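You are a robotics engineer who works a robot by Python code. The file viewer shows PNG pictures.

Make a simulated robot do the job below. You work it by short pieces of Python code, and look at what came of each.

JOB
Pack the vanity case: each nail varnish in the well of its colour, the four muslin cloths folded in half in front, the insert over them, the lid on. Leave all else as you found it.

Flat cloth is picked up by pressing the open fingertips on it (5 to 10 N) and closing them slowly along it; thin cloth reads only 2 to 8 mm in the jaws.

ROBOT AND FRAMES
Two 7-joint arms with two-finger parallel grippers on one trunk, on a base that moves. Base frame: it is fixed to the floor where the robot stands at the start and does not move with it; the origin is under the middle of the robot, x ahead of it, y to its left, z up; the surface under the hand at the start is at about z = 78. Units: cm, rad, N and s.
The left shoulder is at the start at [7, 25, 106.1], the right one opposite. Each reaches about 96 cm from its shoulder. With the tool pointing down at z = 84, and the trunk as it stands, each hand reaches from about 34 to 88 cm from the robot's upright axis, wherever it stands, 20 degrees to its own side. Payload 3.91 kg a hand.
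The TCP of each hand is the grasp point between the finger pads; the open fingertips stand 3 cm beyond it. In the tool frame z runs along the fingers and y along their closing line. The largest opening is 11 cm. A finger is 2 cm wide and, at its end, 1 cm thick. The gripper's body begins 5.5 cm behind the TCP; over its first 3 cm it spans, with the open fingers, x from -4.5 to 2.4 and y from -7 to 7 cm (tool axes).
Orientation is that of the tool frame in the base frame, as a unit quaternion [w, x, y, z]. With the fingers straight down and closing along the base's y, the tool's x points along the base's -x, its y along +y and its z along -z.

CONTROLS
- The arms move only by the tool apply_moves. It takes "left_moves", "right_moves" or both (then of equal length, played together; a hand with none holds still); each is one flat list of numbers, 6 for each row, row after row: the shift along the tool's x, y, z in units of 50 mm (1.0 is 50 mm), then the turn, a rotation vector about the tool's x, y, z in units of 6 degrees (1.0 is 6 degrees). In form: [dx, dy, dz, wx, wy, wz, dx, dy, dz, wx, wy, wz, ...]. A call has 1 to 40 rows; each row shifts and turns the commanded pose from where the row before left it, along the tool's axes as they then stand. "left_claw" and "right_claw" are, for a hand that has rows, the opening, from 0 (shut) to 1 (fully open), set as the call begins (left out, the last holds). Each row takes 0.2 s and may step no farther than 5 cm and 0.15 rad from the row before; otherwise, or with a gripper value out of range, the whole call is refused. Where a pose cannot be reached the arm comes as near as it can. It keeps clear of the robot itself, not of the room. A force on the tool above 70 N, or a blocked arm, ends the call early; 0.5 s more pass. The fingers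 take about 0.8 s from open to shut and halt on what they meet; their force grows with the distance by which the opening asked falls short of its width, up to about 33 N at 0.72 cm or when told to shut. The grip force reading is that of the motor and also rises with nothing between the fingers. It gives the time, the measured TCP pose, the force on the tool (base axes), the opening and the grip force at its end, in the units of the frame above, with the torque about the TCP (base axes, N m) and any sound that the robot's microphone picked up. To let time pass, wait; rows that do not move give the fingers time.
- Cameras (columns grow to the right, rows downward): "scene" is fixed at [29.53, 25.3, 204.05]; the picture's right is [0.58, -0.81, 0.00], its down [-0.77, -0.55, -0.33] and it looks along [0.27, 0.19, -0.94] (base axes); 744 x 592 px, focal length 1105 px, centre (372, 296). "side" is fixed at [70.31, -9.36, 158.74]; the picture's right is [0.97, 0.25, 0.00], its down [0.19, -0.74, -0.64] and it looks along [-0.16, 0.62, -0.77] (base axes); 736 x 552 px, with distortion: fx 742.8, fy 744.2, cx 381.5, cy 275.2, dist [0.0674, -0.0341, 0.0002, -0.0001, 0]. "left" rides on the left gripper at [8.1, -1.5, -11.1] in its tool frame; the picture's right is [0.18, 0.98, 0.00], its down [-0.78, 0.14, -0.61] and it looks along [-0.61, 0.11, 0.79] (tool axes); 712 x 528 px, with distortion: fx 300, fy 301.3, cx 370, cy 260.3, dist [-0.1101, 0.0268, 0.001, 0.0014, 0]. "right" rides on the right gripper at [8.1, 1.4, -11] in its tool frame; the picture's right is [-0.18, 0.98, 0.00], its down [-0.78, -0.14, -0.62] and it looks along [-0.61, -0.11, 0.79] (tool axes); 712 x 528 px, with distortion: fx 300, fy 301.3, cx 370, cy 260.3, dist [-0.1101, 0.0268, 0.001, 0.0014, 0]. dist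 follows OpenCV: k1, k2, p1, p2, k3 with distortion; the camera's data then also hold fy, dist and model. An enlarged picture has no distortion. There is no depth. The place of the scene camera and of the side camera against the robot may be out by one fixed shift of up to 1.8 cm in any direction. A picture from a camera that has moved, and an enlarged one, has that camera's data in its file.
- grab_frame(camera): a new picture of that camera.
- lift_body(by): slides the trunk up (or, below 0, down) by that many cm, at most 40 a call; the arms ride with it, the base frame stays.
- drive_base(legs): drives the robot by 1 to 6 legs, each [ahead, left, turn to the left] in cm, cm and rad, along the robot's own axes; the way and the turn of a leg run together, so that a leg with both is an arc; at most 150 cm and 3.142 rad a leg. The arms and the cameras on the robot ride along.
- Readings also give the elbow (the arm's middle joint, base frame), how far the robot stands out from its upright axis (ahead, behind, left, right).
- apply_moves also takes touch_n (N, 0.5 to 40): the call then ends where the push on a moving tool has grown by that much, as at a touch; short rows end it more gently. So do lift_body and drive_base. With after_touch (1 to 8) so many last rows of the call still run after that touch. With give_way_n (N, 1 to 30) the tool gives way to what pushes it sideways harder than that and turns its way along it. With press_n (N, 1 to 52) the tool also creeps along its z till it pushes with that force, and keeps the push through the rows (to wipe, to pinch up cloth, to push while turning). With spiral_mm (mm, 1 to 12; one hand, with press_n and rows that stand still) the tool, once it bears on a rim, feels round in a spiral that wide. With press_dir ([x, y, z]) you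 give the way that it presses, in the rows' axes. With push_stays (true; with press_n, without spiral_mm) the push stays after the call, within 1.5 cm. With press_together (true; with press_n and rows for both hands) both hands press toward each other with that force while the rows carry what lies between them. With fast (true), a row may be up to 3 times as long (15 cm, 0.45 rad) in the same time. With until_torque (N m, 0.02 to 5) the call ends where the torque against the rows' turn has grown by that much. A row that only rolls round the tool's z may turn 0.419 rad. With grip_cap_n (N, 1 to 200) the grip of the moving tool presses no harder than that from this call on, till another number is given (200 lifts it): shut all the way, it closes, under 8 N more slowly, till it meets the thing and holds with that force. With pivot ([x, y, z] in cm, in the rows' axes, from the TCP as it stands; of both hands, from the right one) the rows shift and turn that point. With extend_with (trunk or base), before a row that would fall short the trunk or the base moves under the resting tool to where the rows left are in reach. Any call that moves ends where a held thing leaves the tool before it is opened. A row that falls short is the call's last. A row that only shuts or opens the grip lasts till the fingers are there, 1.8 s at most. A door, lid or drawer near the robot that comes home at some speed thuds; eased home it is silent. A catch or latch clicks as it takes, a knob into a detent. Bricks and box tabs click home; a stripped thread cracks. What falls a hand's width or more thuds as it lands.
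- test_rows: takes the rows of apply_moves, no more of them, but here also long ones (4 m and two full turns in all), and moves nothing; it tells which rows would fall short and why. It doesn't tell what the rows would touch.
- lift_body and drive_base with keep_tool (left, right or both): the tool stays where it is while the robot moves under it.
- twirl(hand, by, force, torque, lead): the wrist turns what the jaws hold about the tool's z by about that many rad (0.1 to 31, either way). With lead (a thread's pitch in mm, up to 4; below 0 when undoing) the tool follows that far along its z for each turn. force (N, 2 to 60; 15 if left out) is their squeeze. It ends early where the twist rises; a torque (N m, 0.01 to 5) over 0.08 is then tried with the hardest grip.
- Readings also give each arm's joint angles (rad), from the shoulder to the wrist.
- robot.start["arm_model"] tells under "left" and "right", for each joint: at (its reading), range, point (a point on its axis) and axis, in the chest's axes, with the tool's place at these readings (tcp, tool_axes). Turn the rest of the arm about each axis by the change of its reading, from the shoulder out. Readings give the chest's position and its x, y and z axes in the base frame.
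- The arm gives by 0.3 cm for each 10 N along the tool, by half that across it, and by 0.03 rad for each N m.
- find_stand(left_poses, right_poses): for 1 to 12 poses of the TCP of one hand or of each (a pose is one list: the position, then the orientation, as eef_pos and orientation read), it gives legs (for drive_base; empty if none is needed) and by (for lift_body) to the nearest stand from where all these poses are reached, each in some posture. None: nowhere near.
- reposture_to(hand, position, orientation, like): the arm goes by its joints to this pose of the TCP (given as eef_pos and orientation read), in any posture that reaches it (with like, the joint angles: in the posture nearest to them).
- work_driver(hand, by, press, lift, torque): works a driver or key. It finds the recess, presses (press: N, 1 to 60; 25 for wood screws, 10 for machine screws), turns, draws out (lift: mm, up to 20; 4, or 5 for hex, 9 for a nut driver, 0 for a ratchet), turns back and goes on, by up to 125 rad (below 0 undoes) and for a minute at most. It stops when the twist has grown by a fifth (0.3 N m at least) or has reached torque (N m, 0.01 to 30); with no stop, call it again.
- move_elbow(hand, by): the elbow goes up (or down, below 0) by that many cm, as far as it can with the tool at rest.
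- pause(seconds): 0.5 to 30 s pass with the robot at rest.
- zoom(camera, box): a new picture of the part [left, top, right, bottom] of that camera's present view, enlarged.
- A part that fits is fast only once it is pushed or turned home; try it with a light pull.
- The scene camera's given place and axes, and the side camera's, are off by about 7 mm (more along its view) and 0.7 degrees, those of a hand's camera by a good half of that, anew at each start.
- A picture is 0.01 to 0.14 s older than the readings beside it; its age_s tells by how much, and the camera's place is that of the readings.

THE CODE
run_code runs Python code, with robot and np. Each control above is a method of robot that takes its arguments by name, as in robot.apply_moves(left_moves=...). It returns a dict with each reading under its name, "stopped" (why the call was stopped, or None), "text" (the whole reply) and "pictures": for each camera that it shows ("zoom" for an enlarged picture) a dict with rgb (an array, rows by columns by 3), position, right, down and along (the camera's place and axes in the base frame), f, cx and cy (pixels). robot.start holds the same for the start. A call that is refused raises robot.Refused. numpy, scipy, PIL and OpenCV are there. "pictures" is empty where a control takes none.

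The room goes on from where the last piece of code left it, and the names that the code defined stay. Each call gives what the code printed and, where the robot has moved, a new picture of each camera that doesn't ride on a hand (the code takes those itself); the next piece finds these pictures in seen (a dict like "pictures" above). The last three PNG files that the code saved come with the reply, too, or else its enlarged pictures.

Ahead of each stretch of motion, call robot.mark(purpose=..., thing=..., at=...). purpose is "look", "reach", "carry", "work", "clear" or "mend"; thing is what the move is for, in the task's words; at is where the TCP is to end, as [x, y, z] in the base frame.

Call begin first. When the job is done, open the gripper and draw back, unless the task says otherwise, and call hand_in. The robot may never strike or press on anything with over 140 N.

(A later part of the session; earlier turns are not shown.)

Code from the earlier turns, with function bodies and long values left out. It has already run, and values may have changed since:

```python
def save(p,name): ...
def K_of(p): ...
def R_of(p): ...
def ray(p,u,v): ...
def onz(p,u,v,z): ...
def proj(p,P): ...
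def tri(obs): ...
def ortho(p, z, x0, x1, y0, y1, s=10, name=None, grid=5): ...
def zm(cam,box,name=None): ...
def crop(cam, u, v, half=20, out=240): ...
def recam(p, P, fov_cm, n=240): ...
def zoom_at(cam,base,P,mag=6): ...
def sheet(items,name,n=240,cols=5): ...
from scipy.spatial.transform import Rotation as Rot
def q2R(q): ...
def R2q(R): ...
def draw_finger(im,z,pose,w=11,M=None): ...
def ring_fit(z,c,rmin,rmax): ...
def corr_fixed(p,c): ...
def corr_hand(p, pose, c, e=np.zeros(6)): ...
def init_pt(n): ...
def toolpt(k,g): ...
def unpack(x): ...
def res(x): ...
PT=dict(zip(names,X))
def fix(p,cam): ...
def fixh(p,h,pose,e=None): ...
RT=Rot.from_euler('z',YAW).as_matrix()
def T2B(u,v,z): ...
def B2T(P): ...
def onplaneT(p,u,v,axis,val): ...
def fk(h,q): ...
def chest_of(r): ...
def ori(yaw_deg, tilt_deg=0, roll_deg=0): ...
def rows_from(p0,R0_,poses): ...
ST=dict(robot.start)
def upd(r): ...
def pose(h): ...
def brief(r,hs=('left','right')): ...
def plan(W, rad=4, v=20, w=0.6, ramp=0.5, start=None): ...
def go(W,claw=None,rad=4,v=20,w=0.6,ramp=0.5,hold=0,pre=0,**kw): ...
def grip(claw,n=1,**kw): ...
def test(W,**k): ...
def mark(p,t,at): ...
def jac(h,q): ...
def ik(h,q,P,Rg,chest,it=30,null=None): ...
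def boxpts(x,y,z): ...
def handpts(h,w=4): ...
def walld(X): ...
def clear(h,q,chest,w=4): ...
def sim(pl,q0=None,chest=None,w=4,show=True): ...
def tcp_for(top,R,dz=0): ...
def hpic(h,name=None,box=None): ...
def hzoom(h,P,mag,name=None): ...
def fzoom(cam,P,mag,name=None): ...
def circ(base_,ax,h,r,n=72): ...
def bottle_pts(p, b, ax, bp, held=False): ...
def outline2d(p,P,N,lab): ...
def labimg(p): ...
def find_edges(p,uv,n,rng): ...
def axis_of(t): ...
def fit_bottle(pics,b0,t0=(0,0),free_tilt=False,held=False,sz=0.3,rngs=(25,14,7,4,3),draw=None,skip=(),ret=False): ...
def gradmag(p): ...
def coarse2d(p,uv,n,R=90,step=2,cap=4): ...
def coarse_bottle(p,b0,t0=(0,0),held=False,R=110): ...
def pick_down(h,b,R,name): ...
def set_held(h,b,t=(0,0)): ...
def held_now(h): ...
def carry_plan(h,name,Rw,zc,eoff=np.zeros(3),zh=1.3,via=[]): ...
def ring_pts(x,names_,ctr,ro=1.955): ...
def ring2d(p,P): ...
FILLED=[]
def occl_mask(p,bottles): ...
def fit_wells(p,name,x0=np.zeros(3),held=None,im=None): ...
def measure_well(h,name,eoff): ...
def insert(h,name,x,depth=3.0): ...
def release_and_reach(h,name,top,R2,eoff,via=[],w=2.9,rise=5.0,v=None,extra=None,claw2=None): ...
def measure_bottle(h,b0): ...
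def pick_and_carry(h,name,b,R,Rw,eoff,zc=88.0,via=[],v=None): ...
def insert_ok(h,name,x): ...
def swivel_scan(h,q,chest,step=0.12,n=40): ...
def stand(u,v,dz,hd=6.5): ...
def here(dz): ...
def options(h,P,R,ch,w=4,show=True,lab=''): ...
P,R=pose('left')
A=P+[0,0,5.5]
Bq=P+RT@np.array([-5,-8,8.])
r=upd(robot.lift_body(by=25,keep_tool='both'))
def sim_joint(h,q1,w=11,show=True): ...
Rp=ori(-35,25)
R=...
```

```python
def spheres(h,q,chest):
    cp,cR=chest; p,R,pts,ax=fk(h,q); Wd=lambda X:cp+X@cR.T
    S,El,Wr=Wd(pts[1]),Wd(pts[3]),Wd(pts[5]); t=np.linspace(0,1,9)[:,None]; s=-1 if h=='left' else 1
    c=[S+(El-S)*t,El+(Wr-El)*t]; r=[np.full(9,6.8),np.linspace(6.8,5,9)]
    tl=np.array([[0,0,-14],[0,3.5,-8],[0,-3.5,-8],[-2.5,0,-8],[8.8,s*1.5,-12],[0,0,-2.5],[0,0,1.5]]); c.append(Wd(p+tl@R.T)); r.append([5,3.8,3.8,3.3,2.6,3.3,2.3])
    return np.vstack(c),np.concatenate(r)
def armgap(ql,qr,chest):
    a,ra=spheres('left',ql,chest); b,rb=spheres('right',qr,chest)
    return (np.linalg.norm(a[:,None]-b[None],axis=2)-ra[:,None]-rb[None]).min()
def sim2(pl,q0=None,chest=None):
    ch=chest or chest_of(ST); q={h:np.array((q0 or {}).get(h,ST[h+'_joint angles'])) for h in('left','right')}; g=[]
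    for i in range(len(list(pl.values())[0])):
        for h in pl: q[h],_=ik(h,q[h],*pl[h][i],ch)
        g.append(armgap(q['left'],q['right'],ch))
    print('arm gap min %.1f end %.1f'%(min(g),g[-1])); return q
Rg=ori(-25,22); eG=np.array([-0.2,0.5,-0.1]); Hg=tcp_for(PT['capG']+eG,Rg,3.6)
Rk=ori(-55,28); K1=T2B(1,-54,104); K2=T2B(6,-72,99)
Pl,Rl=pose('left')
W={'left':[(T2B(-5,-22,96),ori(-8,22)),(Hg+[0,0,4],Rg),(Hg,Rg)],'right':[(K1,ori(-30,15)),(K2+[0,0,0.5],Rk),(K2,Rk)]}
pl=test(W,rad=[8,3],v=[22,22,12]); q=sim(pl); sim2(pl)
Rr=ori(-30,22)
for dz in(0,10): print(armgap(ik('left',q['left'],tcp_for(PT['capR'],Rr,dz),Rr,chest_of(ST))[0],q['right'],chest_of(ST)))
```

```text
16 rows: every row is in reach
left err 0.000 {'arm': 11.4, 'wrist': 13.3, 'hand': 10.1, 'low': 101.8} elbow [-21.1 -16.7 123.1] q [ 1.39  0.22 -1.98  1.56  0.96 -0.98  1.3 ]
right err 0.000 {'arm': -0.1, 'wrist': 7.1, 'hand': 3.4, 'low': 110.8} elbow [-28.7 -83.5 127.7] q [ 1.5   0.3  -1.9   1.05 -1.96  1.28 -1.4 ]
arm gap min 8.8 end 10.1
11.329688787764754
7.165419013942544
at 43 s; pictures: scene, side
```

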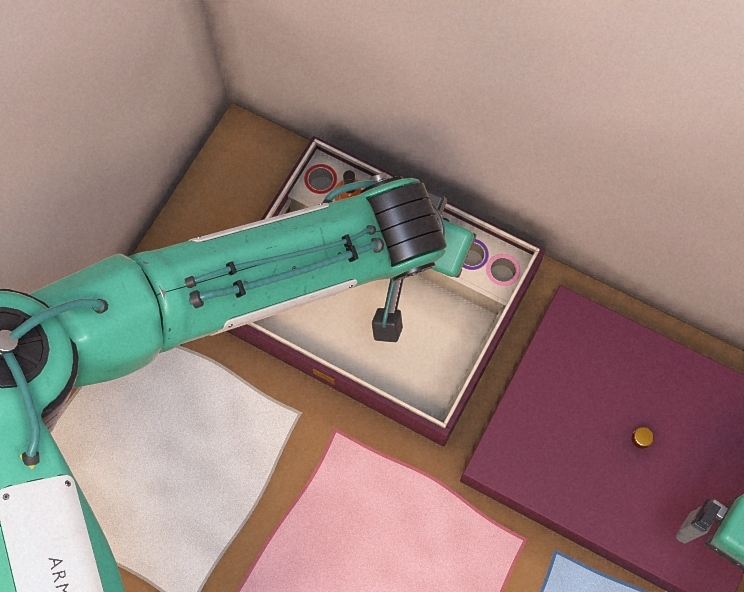

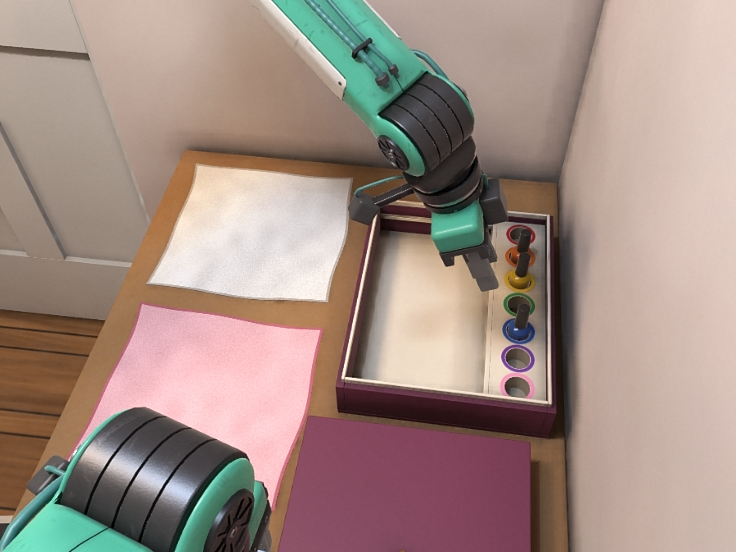

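```python
for Rk,K1,R1,K2 in[(ori(-75,30),T2B(3,-52,102),ori(-35,12),T2B(6,-73,96)),(ori(-70,30),T2B(4,-51,101),ori(-35,12),T2B(6,-74,93)),(ori(-80,32),T2B(4,-51,101),ori(-40,12),T2B(6,-75,94))]:
    W={'left':[(T2B(-5,-20,96),ori(-8,22)),(Hg+[0,0,4],Rg),(Hg,Rg)],'right':[(K1,R1),(K2+[0,0,0.5],Rk),(K2,Rk)]}
    pl=plan(W,rad=[7,3],v=[22,22,12]); q=sim(pl); sim2(pl)
    for Rr in(ori(-30,22),ori(-50,25)):
        print([round(armgap(ik('left',q['left'],tcp_for(PT['capR'],Rr,dz),Rr,chest_of(ST))[0],q['right'],chest_of(ST)),1) for dz in(0,8)])
```

```text
left err 0.000 {'arm': 11.3, 'wrist': 13.3, 'hand': 10.1, 'low': 101.8} elbow [-21.1 -16.6 123.1] q [ 1.39  0.23 -1.98  1.56  0.96 -0.99  1.3 ]
right err 0.000 {'arm': 3.7, 'wrist': 4.6, 'hand': 2.4, 'low': 107.5} elbow [-27.6 -79.2 125.4] q [ 1.44  0.19 -1.93  0.83 -1.91  1.38 -1.17]
arm gap min 10.3 end 12.1
[np.float64(10.7), np.float64(6.1)]
[np.float64(12.0), np.float64(8.0)]
left err 0.000 {'arm': 11.3, 'wrist': 13.3, 'hand': 10.1, 'low': 101.8} elbow [-21.1 -16.6 123.1] q [ 1.39  0.23 -1.98  1.56  0.96 -0.99  1.3 ]
right err 0.000 {'arm': 3.5, 'wrist': 5.4, 'hand': 2.6, 'low': 104.5} elbow [-28.  -79.8 123.9] q [ 1.41  0.21 -1.95  0.83 -1.95  1.29 -1.23]
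arm gap min 10.2 end 11.1
[np.float64(9.4), np.float64(5.8)]
[np.float64(10.9), np.float64(7.4)]
left err 0.000 {'arm': 11.3, 'wrist': 13.3, 'hand': 10.1, 'low': 101.8} elbow [-21.1 -16.6 123.1] q [ 1.39  0.23 -1.98  1.56  0.96 -0.99  1.3 ]
right err 0.000 {'arm': 3.8, 'wrist': 3.9, 'hand': 2.2, 'low': 105.1} elbow [-27.6 -78.1 123.9] q [ 1.41  0.16 -1.96  0.73 -1.91  1.38 -1.14]
arm gap min 11.3 end 13.4
[np.float64(9.8), np.float64(5.6)]
[np.float64(11.3), np.float64(7.7)]
at 43 s; pictures: none, as the robot has not moved
```

```python
Rk,K1,R1,K2=ori(-75,30),T2B(3,-52,102),ori(-35,12),T2B(5.5,-73,96)
W={'left':[(T2B(-5,-20,96),ori(-8,22)),(Hg+[0,0,4],Rg),(Hg,Rg)],'right':[(K1,R1),(K2+[0,0,0.5],Rk),(K2,Rk)]}
pl=test(W,rad=[7,3],v=[20,22,12]); sim(pl)
mark('reach','green nail varnish',tcp_for(PT['capG']+eG,Rg))
r=go(W,claw={'right':2.9},rad=[7,3],v=[20,22,12]); brief(r)
bg=measure_bottle('left',PT['capG']-[0,0,7.18]+eG)
aL=hpic('left','z2.png'); aR=hpic('right','z3.png')
```

```text
17 rows: every row is in reach
left err 0.000 {'arm': 11.3, 'wrist': 13.3, 'hand': 10.1, 'low': 101.8} elbow [-21.1 -16.6 123.1] q [ 1.39  0.23 -1.98  1.56  0.96 -0.99  1.3 ]
right err 0.000 {'arm': 3.5, 'wrist': 5.1, 'hand': 2.9, 'low': 107.5} elbow [-27.7 -79.7 125.6] q [ 1.45  0.2  -1.93  0.86 -1.92  1.38 -1.15]
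stopped: None t 47.4
  left T [-11.45 -52.74  89.37] F [0.8, -0.3, -0.2] w 2.92 g 0.0 elbowT [-21.3 -16.3 123.3] q [1.389, 0.234, -1.972, 1.581, 0.958, -0.995, 1.307]
  right T [  5.38 -73.03  96.11] F [-0.2, 0.1, -0.6] w 2.86 g 0.0 elbowT [-28.1 -80.3 126. ] q [1.457, 0.222, -1.929, 0.899, -1.925, 1.391, -1.136]
(array([60.898, -2.555, 77.73 ]), array([-0., -0.]), 0.96) off [ 0.81  0.3  -0.12]
at 47 s; pictures: scene, side, z1.png, z2.png, z3.png
```

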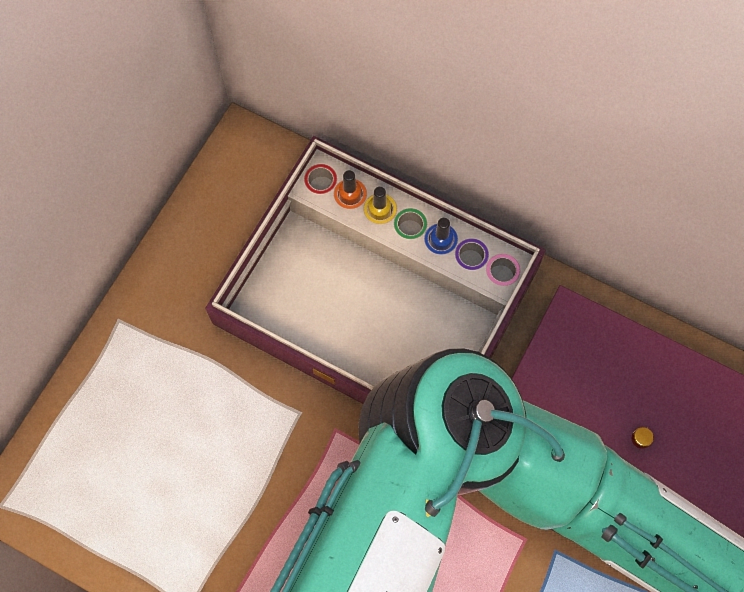

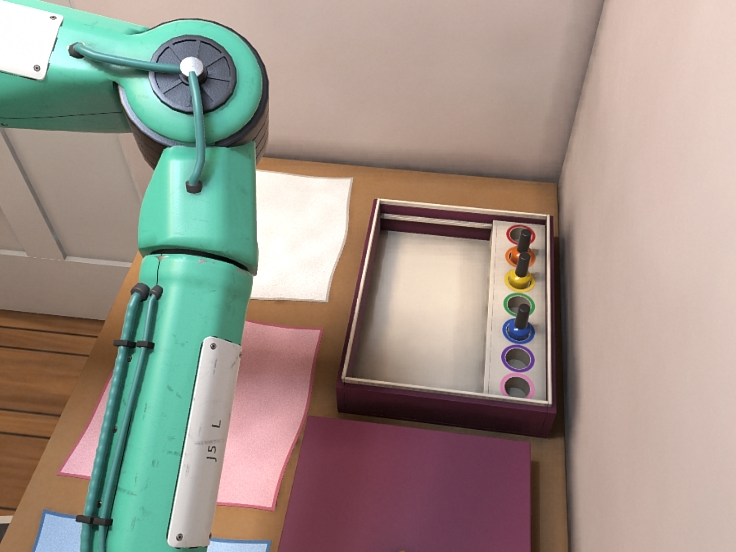

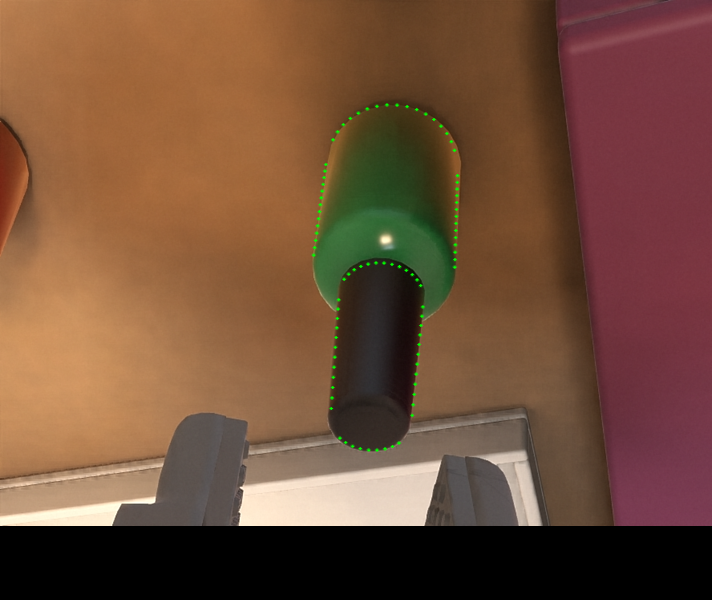

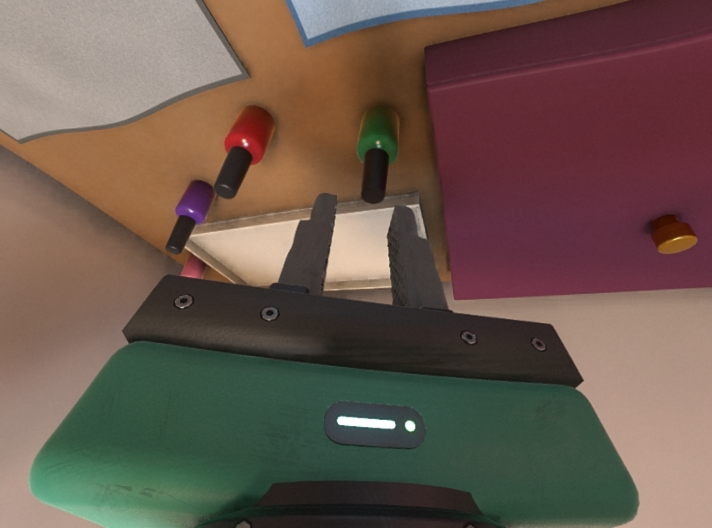

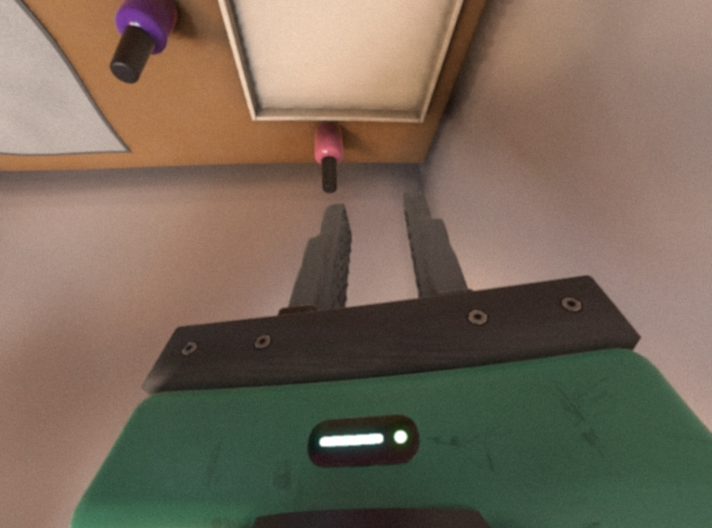

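```python
zpk=hzoom('right',T2B(3,-83,81),6); zins=hzoom('right',T2B(4,-79,79),2.2); ziL=hzoom('left',T2B(2,-62,79),2.4); zlidL=hzoom('left',T2B(-6,-42,82),1.6)
poseR_park=pose('right'); poseL_green=pose('left')
xw=pick_and_carry('left','green',bg,Rg,ori(8,22),np.array([-0.3,0.6,-0.1]),zc=89.6)
```

```text
stopped: None t 48.7
  left T [-10.58 -52.58  85.42] F [0.5, -0.4, -0.2] w 2.92 g 0.1 elbowT [-21.8 -17.2 121. ] q [1.33, 0.209, -1.998, 1.487, 0.929, -0.935, 1.288]
aim [-10.655 -52.586  85.479]
stopped: None t 50.0
  left T [-10.63 -52.67  85.44] F [0.7, -0.3, 0.0] w 1.43 g 17.5 elbowT [-21.9 -17.1 120.9] q [1.328, 0.211, -1.997, 1.489, 0.925, -0.934, 1.292]
in hand [-0.16 -0.06  0.32] [-0.033  0.013] 0.52
22 rows: every row is in reach
left err 0.000 {'arm': 8.8, 'wrist': 8.0, 'hand': 4.3, 'low': 98.6} elbow [-31.2   7.6 126.6] q [ 1.42  0.91 -1.96  1.12  1.48 -0.74  0.6 ]
stopped: None t 55.3
  left T [ 7.54  0.65 91.7 ] F [0.4, -0.1, -0.4] w 1.43 g 17.4 elbowT [-31.8   8.1 126.9] q [1.431, 0.916, -1.96, 1.15, 1.44, -0.747, 0.635]
bottle moved in hand [-0.   -0.01 -0.01] tilt [-0.037 -0.018] 0.53 | wells off [-0.542  0.719  0.038  0.008 -0.005  0.008] 0.02 | bottle - well (T) [ 0.24 -0.07  1.3 ]
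at 55 s; pictures: scene, side, w.png
```

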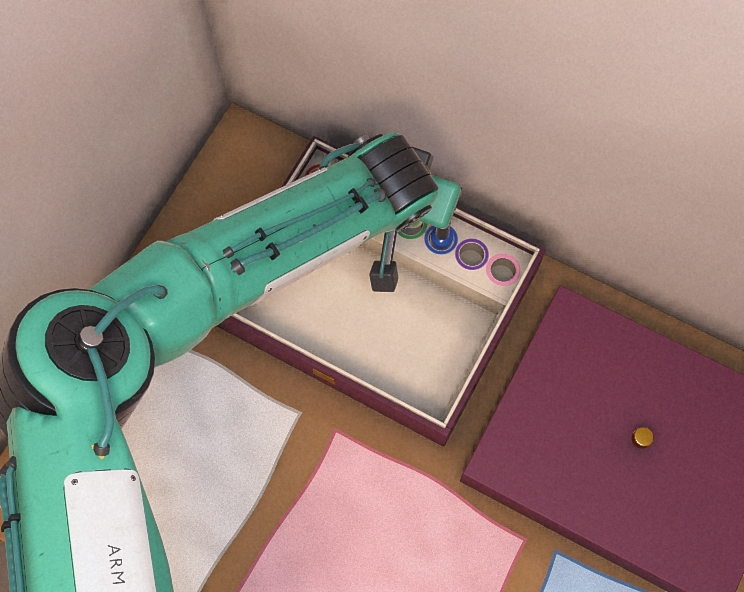

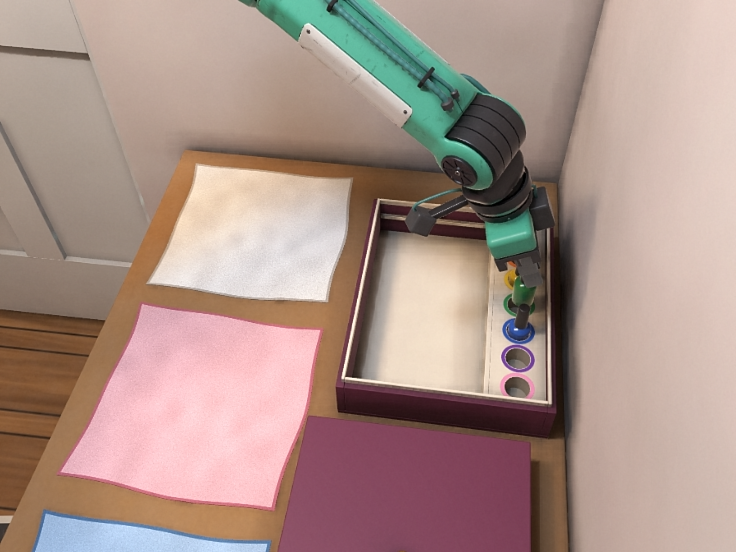

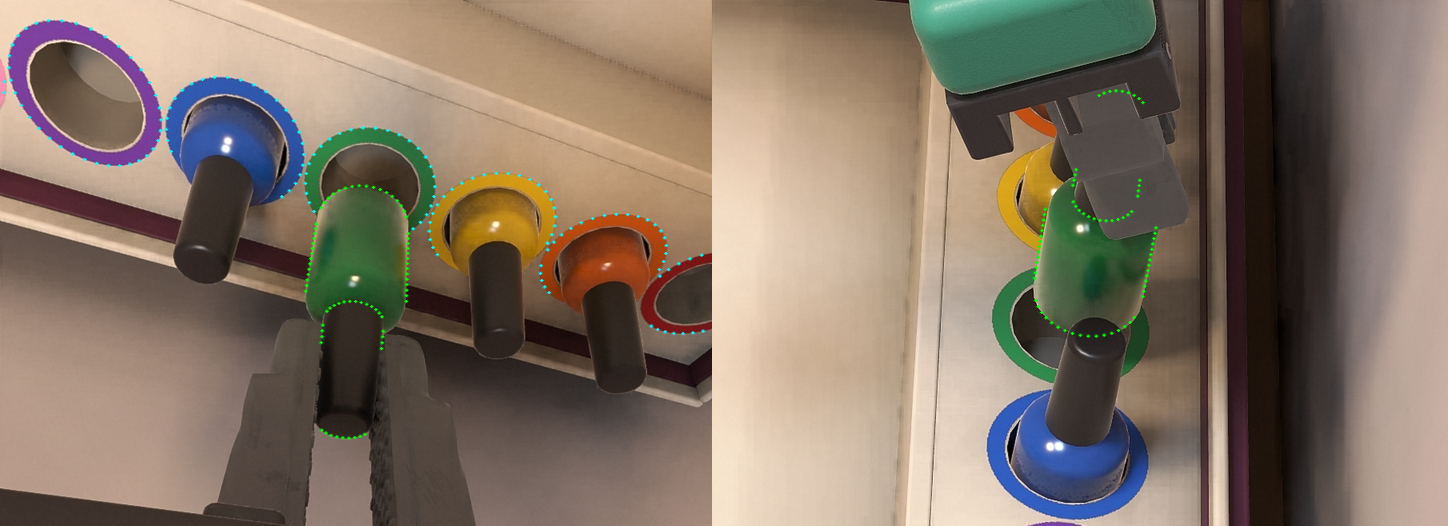

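```python
insert_ok('left','green',xw)
Rr=ori(-42,22); eR=np.array([0.7,0.85,-0.15])
H=tcp_for(PT['capR']+eR,Rr,3.6); sim2(plan({'left':[(pose('left')[0]+[0,0,5],pose('left')[1]),(H+[0,0,3],Rr),(H,Rr)]}))
release_and_reach('left','red',PT['capR'],Rr,eR,w=2.7,rise=5.5); FILLED.append('green')
br=measure_bottle('left',PT['capR']-[0,0,7.18]+eR)
```

```text
stopped: None t 57.3
  left T [ 7.39  0.61 88.17] F [0.7, -0.3, 0.1] w 1.43 g 17.5 elbowT [-31.2   7.2 124.9] q [1.36, 0.883, -1.946, 1.091, 1.438, -0.695, 0.627]
base below ring [ 0.08 -0.09 -2.24]
arm gap min 8.7 end 9.2
21 rows: every row is in reach
left err 0.000 {'arm': 9.0, 'wrist': 8.1, 'hand': 4.4, 'low': 101.2} elbow [-21.3 -22.7 122.2] q [ 1.36  0.08 -1.95  1.42  1.06 -0.9   0.98]
stopped: None t 63.4
  left T [-12.84 -60.98  89.13] F [0.5, -0.6, -0.2] w 2.73 g 0.0 elbowT [-21.5 -22.5 122.6] q [1.374, 0.079, -1.967, 1.436, 1.052, -0.899, 1.002]
(array([ 59.524, -11.429,  77.859]), array([-0., -0.]), 0.85) off [-0.21 -0.08  0.06]
at 63 s; pictures: scene, side, z1.png
```

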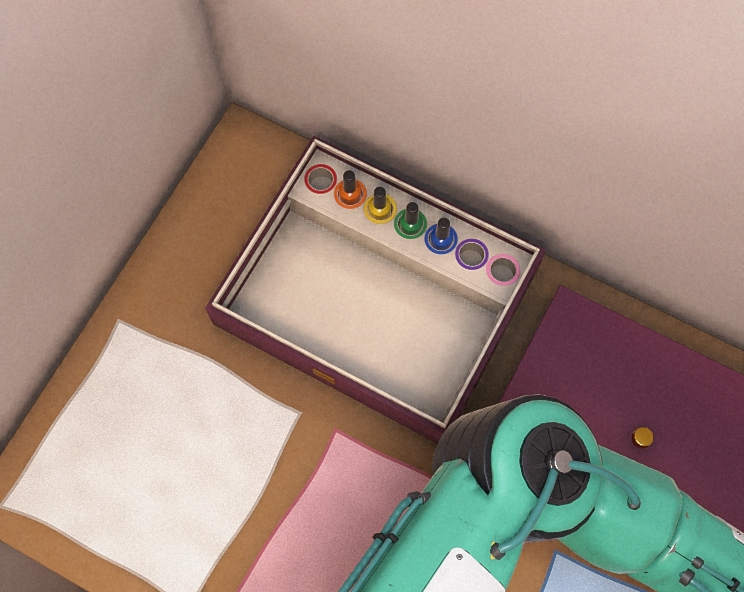

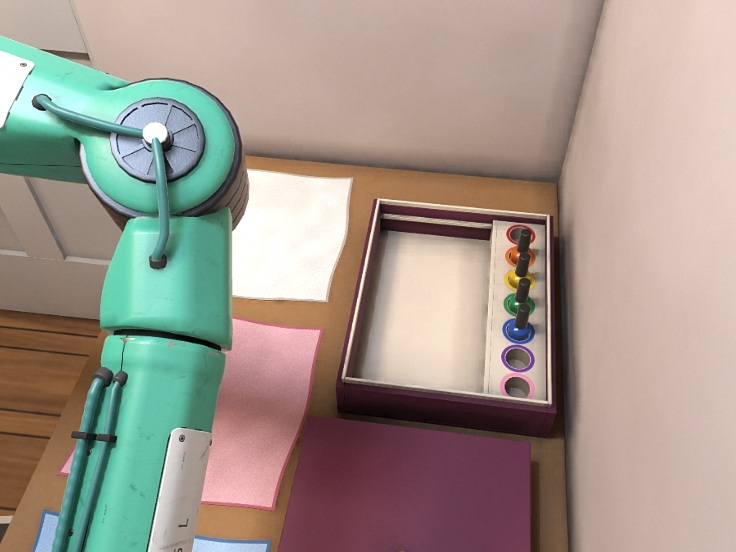

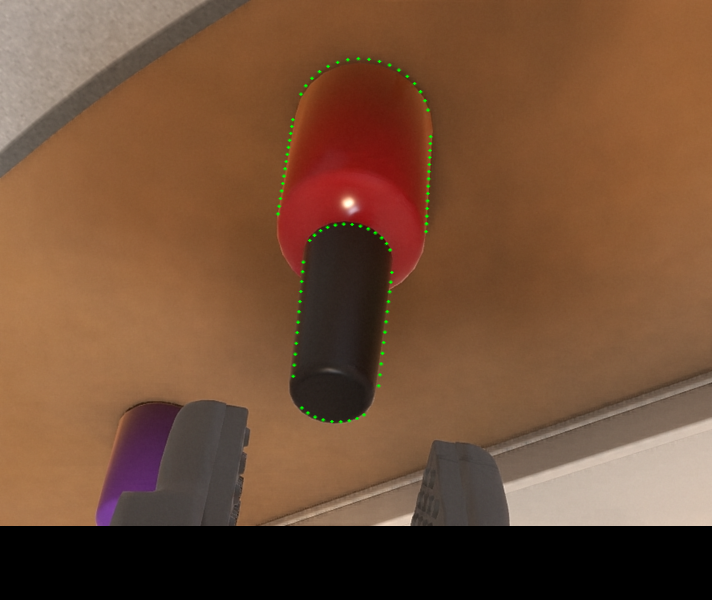

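```python
aL2=hpic('left'); poseL_red=pose('left')
xw=pick_and_carry('left','red',br,Rr,ori(18,22),np.array([-0.72,0.6,0.05]),zc=89.6)
```

```text
stopped: None t 64.7
  left T [-12.92 -60.97  85.55] F [0.6, -0.5, -0.1] w 2.73 g 0.1 elbowT [-22.1 -23.2 120.2] q [1.311, 0.061, -1.981, 1.372, 1.012, -0.866, 0.993]
aim [-12.915 -61.082  85.608]
stopped: None t 66.1
  left T [-12.92 -61.02  85.55] F [0.8, -0.3, -0.2] w 1.4 g 16.1 elbowT [-22.2 -23.3 120.2] q [1.311, 0.058, -1.981, 1.37, 1.018, -0.867, 0.99]
in hand [-0.07  0.    0.18] [-0.02  0.03] 0.56
27 rows: every row is in reach
left err 0.000 {'arm': 9.1, 'wrist': 8.9, 'hand': 4.6, 'low': 98.7} elbow [-33.    9.2 125.9] q [ 1.37  0.96 -1.92  0.91  1.63 -0.74  0.44]
stopped: None t 72.5
  left T [ 6.83 12.86 91.81] F [0.2, -0.1, -0.4] w 1.43 g 16.8 elbowT [-33.8  10.  126.1] q [1.384, 0.983, -1.92, 0.948, 1.597, -0.747, 0.483]
bottle moved in hand [-0.04 -0.02  0.04] tilt [-0.049 -0.009] 0.64 | wells off [-0.71   0.611  0.085  0.009 -0.002  0.009] 0.06 | bottle - well (T) [-0.16  0.07  1.28]
at 73 s; pictures: scene, side, w.png
```

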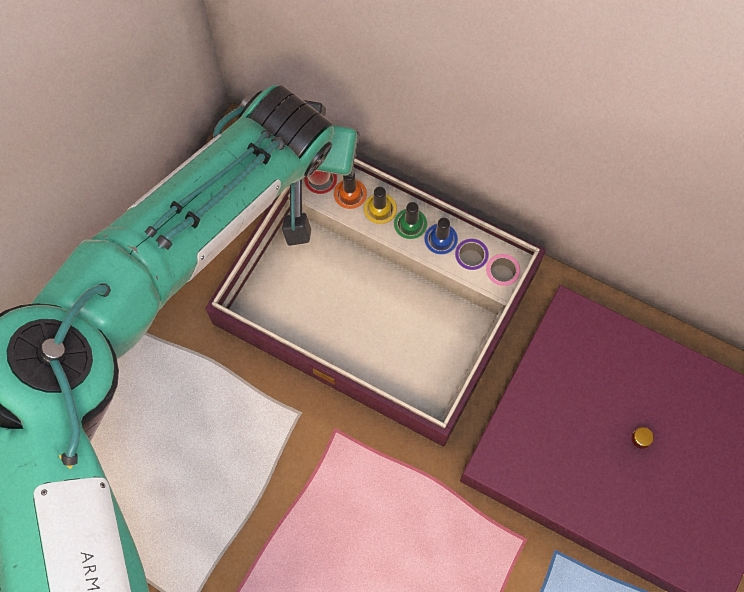

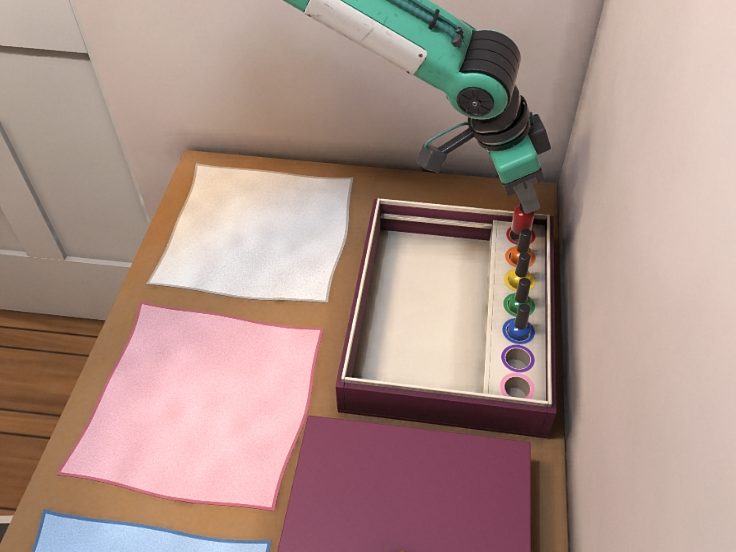

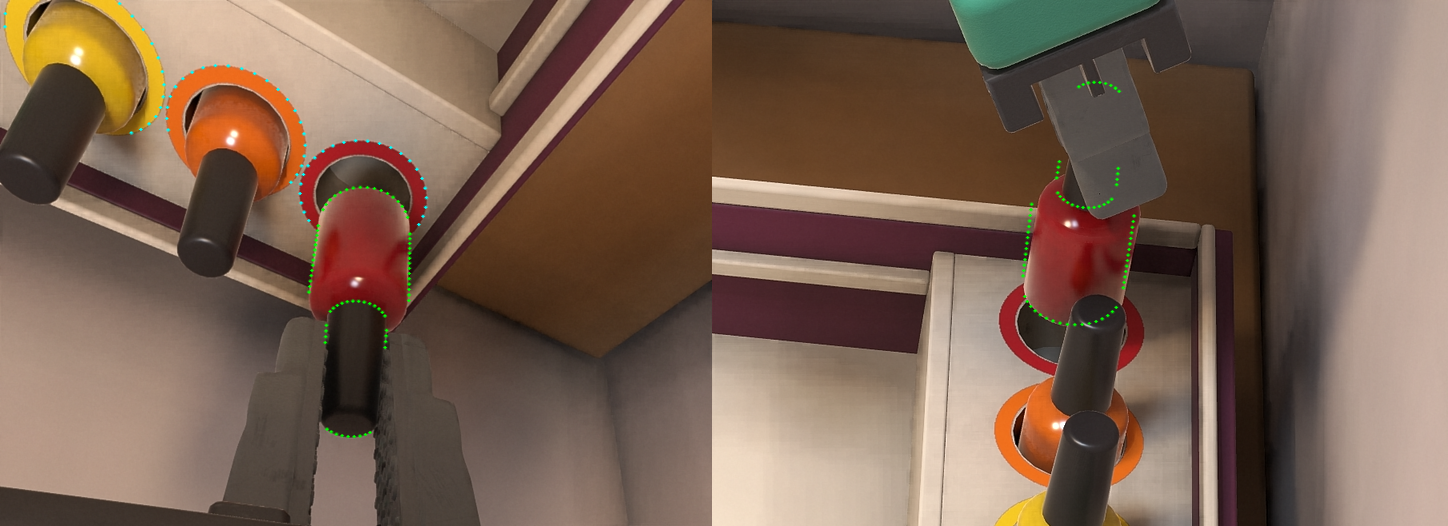

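```python
b,t=held_now('left'); set_held('left',b+0.06*RT[:,0],(-0.015,-0.005))
insert_ok('left','red',xw)
bpk=fit_bottle([zpk],coarse_bottle(zpk,T2B(3,-83,77.95),R=150),sz=0.05,rngs=(14,7,4,3),draw='z1.png'); print('pink',B2T(bpk[0]),bpk[2])
def rollT(deg,R): return Rot.from_rotvec(RT[:,1]*np.radians(-deg)).as_matrix()@R   # fingertips lean toward +u
for bv,hd in((-14,12),(-12,10)):
    ch=stand(-70,bv,25,hd); print('stand',bv,hd)
    R=ori(-50,30); options('right',tcp_for(bpk[0]+[0,0,7.18],R),R,ch,lab='pinkpick')
    R=ori(-35,25); options('right',tcp_for(PT['capP'],R),R,ch,lab='purplepick')
    R=ori(20,30); options('right',tcp_for(PT['w_pink']+[0,0,4.7],R),R,ch,lab='pinkwell')
    R=ori(20,25); options('right',tcp_for(PT['w_purple']+[0,0,4.7],R),R,ch,lab='purplewell')
    for nm,vc in(('white',11.5),('pink',-15.9)):
        for h,s in(('left',1),('right',-1)):
            options(h,T2B(-29.5,vc+9.5*s,81),ori(90),ch,lab=nm); options(h,T2B(-22,vc+9.5*s,98),rollT(20,ori(90)),ch,lab=nm+' up')
    for h,s in(('left',1),('right',-1)):
        options(h,T2B(3,10*s,93),rollT(20,ori(90)),ch,lab='lay0'); options(h,T2B(-9,10*s,83.5),rollT(20,ori(90)),ch,lab='lay1'); options(h,T2B(1.5,10*s,84),ori(90),ch,lab='fwd')
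```

```text
stopped: stopped in row 9 (left hand): the force on the tool changed by as much as was asked; the commanded pose now lies on the row's line, as far along as the tool got t 75.0
  left T [ 6.93 12.71 88.36] F [0.3, 0.0, 0.0] w 1.43 g 16.2 elbowT [-32.9   8.8 123.9] q [1.304, 0.937, -1.888, 0.869, 1.62, -0.703, 0.45]
base below ring [ 0.01 -0.07 -2.17]
pink [  3.488 -83.574  77.953] 0.49
stand -14 12
pinkpick right J4 0.62 J3 -2.48..2.52 J2 0.81..0.45 elb [-31. -64. 124.] [-25. -54. 122.] hand 3.6
purplepick right J4 1.43 J3 -2.51..2.52 J2 1.12..0.24 elb [-39. -72. 131.] [-22. -45. 132.] hand 13.5
pinkwell right J4 1.03 J3 -2.51..0.07 J2 0.04..-0.32 elb [-21. -35. 129.] [-38. -24. 102.] hand 3.6
purplewell right J4 0.87 J3 -2.49..0.06 J2 -0.06..-0.36 elb [-22. -31. 128.] [-35. -22. 105.] hand 3.7
white left J4 1.88 J3 0.32..0.46 J2 -0.18..-0.32 elb [-62.   5.  92.] [-59.   0.  93.] hand 3.7
white up left J4 2.11 J3 0.32..0.44 J2 -0.21..-0.35 elb [-53.   5.  94.] [-51.  -0.  96.] hand 3.7
white right J4 1.47 J3 -2.49..-0.65 J2 -0.34..-0.33 elb [-25. -20. 129.] [-56. -24.  94.] hand 22.7
white up right J4 1.69 J3 -2.41..-0.74 J2 -0.34..-0.33 elb [-28. -21. 145.] [-48. -23.  96.] hand 22.7
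pink left J4 1.80 J3 -0.90..-0.26 J2 0.24..-0.37 elb [-54.  21.  94.] [-66.  -4.  94.] hand 31.1
pink up left J4 2.03 J3 -0.51..-0.37 J2 -0.16..-0.37 elb [-55.   5.  93.] [-59.  -3.  94.] hand 31.1
pink right J4 1.97 J3 -2.47..-0.00 J2 0.42..-0.36 elb [-23. -50. 127.] [-66. -25.  94.] hand 37.5
pink up right J4 2.21 J3 -2.50..-0.58 J2 0.43..0.37 elb [-25. -50. 143.] [-47. -50.  96.] hand 32.3
lay0 left J4 1.22 J3 -0.54..0.37 J2 0.20..-0.37 elb [-38.  21. 104.] [-39.   0. 104.] hand 7.3
lay1 left J4 1.53 J3 -0.39..0.27 J2 0.19..-0.37 elb [-51.  20.  95.] [-50.  -1.  96.] hand 14.7
fwd left J4 0.77 J3 -2.45..0.70 J2 0.13..-0.35 elb [-27.  19. 125.] [-34.   2. 108.] hand 6.5
lay0 right J4 1.13 J3 -2.47..-0.10 J2 -0.02..-0.35 elb [-21. -33. 134.] [-38. -22. 103.] hand 7.3
lay1 right J4 1.41 J3 -2.49..-0.22 J2 -0.02..-0.34 elb [-21. -33. 130.] [-50. -24.  96.] hand 19.3
fwd right J4 0.66 J3 -2.45..0.05 J2 -0.11..-0.34 elb [-23. -29. 124.] [-33. -22. 107.] hand 6.5
stand -12 10
pinkpick right J4 0.43 J3 -2.49..2.46 J2 0.73..0.47 elb [-31. -61. 121.] [-27. -54. 120.] hand 3.6
purplepick right J4 1.36 J3 -2.47..2.46 J2 1.09..0.20 elb [-40. -70. 130.] [-22. -43. 131.] hand 13.5
pinkwell right J4 1.02 J3 -2.52..0.07 J2 0.03..-0.32 elb [-22. -34. 129.] [-38. -23. 102.] hand 3.6
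purplewell right J4 0.86 J3 -2.49..0.06 J2 -0.07..-0.36 elb [-22. -30. 128.] [-36. -21. 105.] hand 3.7
white left J4 1.91 J3 0.39..0.46 J2 -0.28..-0.34 elb [-61.   3.  93.] [-60.   1.  93.] hand 3.7
white up left J4 2.15 J3 0.32..0.38 J2 -0.23..-0.30 elb [-54.   5.  93.] [-53.   3.  94.] hand 3.7
white right J4 1.49 J3 -2.50..-0.60 J2 -0.33..-0.37 elb [-25. -20. 129.] [-58. -21.  94.] hand 22.7
white up right J4 1.72 J3 -2.41..-0.70 J2 -0.33..-0.37 elb [-28. -20. 145.] [-51. -20.  96.] hand 22.7
pink left J4 1.80 J3 -0.84..-0.27 J2 0.19..-0.37 elb [-54.  20.  93.] [-66.  -2.  94.] hand 31.1
pink up left J4 2.03 J3 -0.52..-0.39 J2 -0.16..-0.37 elb [-55.   7.  93.] [-58.  -2.  94.] hand 31.1
pink right J4 1.96 J3 -2.48..0.00 J2 0.43..-0.35 elb [-24. -50. 127.] [-66. -23.  94.] hand 37.5
pink up right J4 2.21 J3 -2.47..-0.54 J2 0.47..0.35 elb [-26. -52. 142.] [-49. -49.  95.] hand 32.3
lay0 left J4 1.25 J3 -0.43..0.28 J2 0.15..-0.32 elb [-38.  20. 102.] [-39.   3. 102.] hand 7.3
lay1 left J4 1.55 J3 -0.31..0.26 J2 0.13..-0.37 elb [-51.  19.  94.] [-51.   0.  96.] hand 14.7
fwd left J4 0.82 J3 -2.51..0.70 J2 0.13..-0.37 elb [-26.  20. 126.] [-34.   2. 108.] hand 6.5
lay0 right J4 1.13 J3 -2.48..-0.10 J2 -0.03..-0.35 elb [-22. -32. 134.] [-38. -21. 103.] hand 7.3
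lay1 right J4 1.41 J3 -2.50..-0.23 J2 -0.02..-0.33 elb [-22. -32. 130.] [-50. -22.  96.] hand 19.3
fwd right J4 0.65 J3 -2.46..0.04 J2 -0.12..-0.34 elb [-23. -28. 123.] [-33. -22. 107.] hand 6.5
at 75 s; pictures: scene, side, z1.png
```

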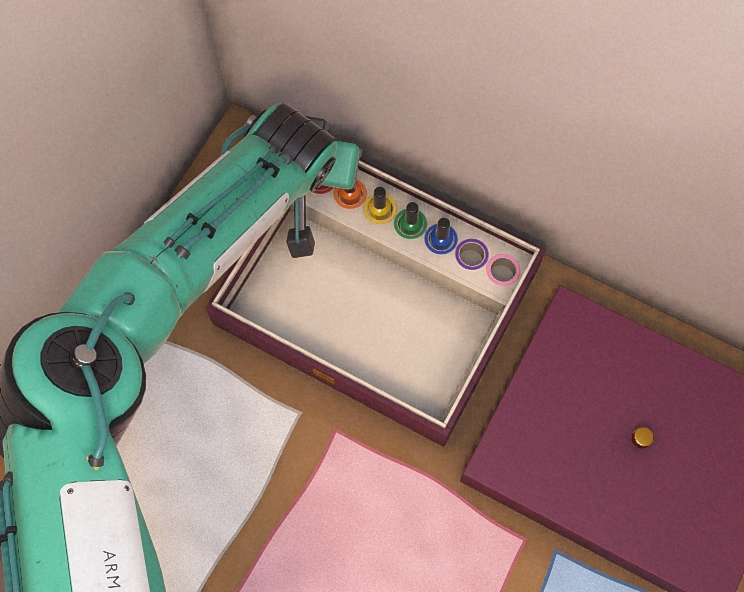

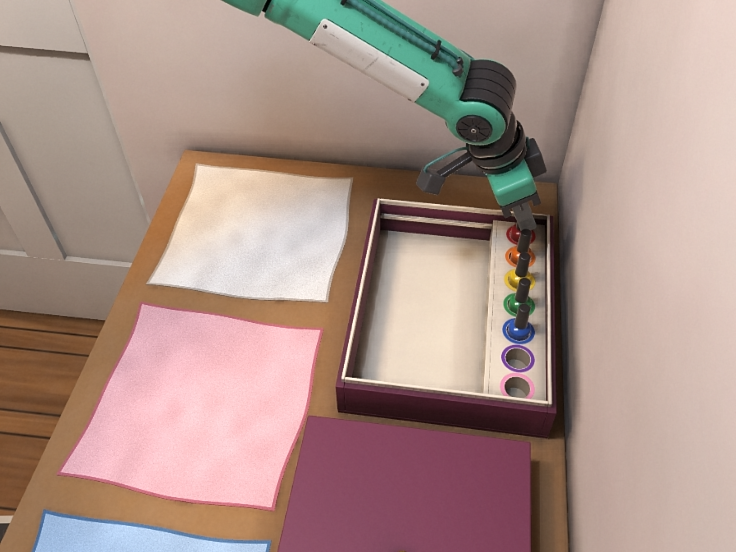

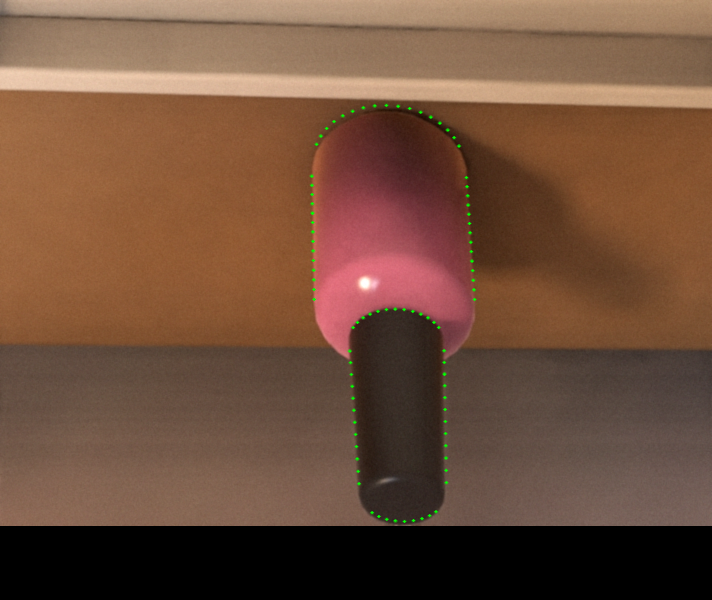

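```python
def sim_drive(ch1,q0=None,keep=('left','right'),n=12,poses=None):
    ch0=chest_of(ST); q={h:np.array((q0 or {}).get(h,ST[h+'_joint angles'])) for h in('left','right')}
    tp={h:(ch0[0]+ch0[1]@fk(h,q[h])[0],ch0[1]@fk(h,q[h])[1]) for h in q}; m={h:{} for h in q}
    from scipy.spatial.transform import Slerp
    sl=Slerp([0,1],Rot.from_matrix([ch0[1],ch1[1]])); g=1e9
    for t in np.linspace(0,1,n):
        ch=(ch0[0]*(1-t)+ch1[0]*t,sl(t).as_matrix())
        for h in q:
            e=0
            if h in keep: q[h],e=ik(h,q[h],*tp[h],ch)
            c=clear(h,q[h],ch); m[h]['e']=max(m[h].get('e',0),e); m[h]['el']=c['elbow'].round(0)
            for k in('arm','wrist','hand','low'): m[h][k]=round(min(m[h].get(k,1e9),c[k]),1)
        g=min(g,armgap(q['left'],q['right'],ch))
    for h in q: print(h,m[h],q[h].round(2))
    print('gap %.1f'%g); return q
P,R=pose('left'); WL=T2B(-29.5,-6,86.5)
W={'left':[(P+[0,0,5.5],R),(T2B(-20,0,95),ori(70,8)),(WL,ori(90))]}
pl=test(W,rad=[2.5,8],v=[12,22,18]); ql=sim(pl)['left']
ch1=stand(-70,-15,25.1,12)
for qq in swivel_scan('left',ql,chest_of(ST))[::3]:
    c=clear('left',qq,chest_of(ST)); print(qq.round(2),c['elbow'].round(0))
    if c['elbow'][2]<105: sim_drive(ch1,{'left':qq})
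```

```text
17 rows: every row is in reach
left err 0.000 {'arm': 4.1, 'wrist': 8.9, 'hand': 4.5, 'low': 100.5} elbow [-46.6  18.1 127.9] q [ 1.34  1.37 -2.11  2.09  1.07 -0.95  2.58]
[ 1.64  1.3  -2.47  2.09  1.09 -0.86  2.64] [-44.  17. 130.]
[ 1.41  1.36 -2.2   2.09  1.08 -0.93  2.6 ] [-46.  18. 128.]
[ 1.18  1.38 -1.94  2.09  1.07 -0.98  2.56] [-47.  18. 127.]
[ 0.94  1.39 -1.67  2.09  1.06 -1.02  2.54] [-49.  19. 126.]
[ 0.7   1.39 -1.41  2.09  1.05 -1.06  2.51] [-50.  19. 124.]
[ 0.46  1.38 -1.14  2.09  1.04 -1.1   2.48] [-51.  19. 123.]
[ 0.23  1.35 -0.88  2.09  1.02 -1.16  2.45] [-52.  19. 121.]
[ 0.01  1.29 -0.61  2.09  1.   -1.23  2.4 ] [-54.  18. 119.]
[-0.16  1.18 -0.36  2.09  0.95 -1.34  2.32] [-57.  17. 115.]
[-0.26  1.   -0.16  2.09  0.87 -1.49  2.2 ] [-60.  14. 110.]
[-0.29  0.8   0.    2.09  0.76 -1.65  2.05] [-63.  10. 104.]
left {'e': np.float64(1.8095996328545046e-05), 'el': array([-55.,  18.,  93.]), 'arm': np.float64(5.0), 'wrist': np.float64(28.5), 'hand': np.float64(30.7), 'low': np.float64(86.4)} [ 0.24  0.19 -0.76  1.92  0.33 -1.96  2.33]
right {'e': np.float64(2.6200678917594662e-05), 'el': array([-31., -66., 127.]), 'arm': np.float64(3.0), 'wrist': np.float64(5.4), 'hand': np.float64(3.2), 'low': np.float64(107.8)} [ 1.46  0.87 -1.97  0.93 -1.91  1.14 -1.47]
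gap 36.4
[-0.27  0.59  0.13  2.09  0.62 -1.8   1.87] [-65.   4.  99.]
left {'e': np.float64(0.0001186375343987578), 'el': array([-56.,  16.,  93.]), 'arm': np.float64(6.5), 'wrist': np.float64(28.4), 'hand': np.float64(30.7), 'low': np.float64(85.8)} [ 0.21  0.15 -0.71  1.92  0.27 -1.98  2.27]
right {'e': np.float64(2.6200678917594662e-05), 'el': array([-31., -66., 127.]), 'arm': np.float64(3.0), 'wrist': np.float64(5.4), 'hand': np.float64(3.2), 'low': np.float64(107.8)} [ 1.46  0.87 -1.97  0.93 -1.91  1.14 -1.47]
gap 36.4
[-0.23  0.39  0.24  2.09  0.46 -1.91  1.68] [-65.  -3.  95.]
left {'e': np.float64(7.5290517639696e-05), 'el': array([-56.,  16.,  93.]), 'arm': np.float64(6.5), 'wrist': np.float64(28.3), 'hand': np.float64(30.7), 'low': np.float64(85.8)} [ 0.21  0.15 -0.71  1.92  0.27 -1.98  2.27]
right {'e': np.float64(2.6200678917594662e-05), 'el': array([-31., -66., 127.]), 'arm': np.float64(3.0), 'wrist': np.float64(5.4), 'hand': np.float64(3.2), 'low': np.float64(107.8)} [ 1.46  0.87 -1.97  0.93 -1.91  1.14 -1.47]
gap 36.4
at 75 s; pictures: scene, side
```

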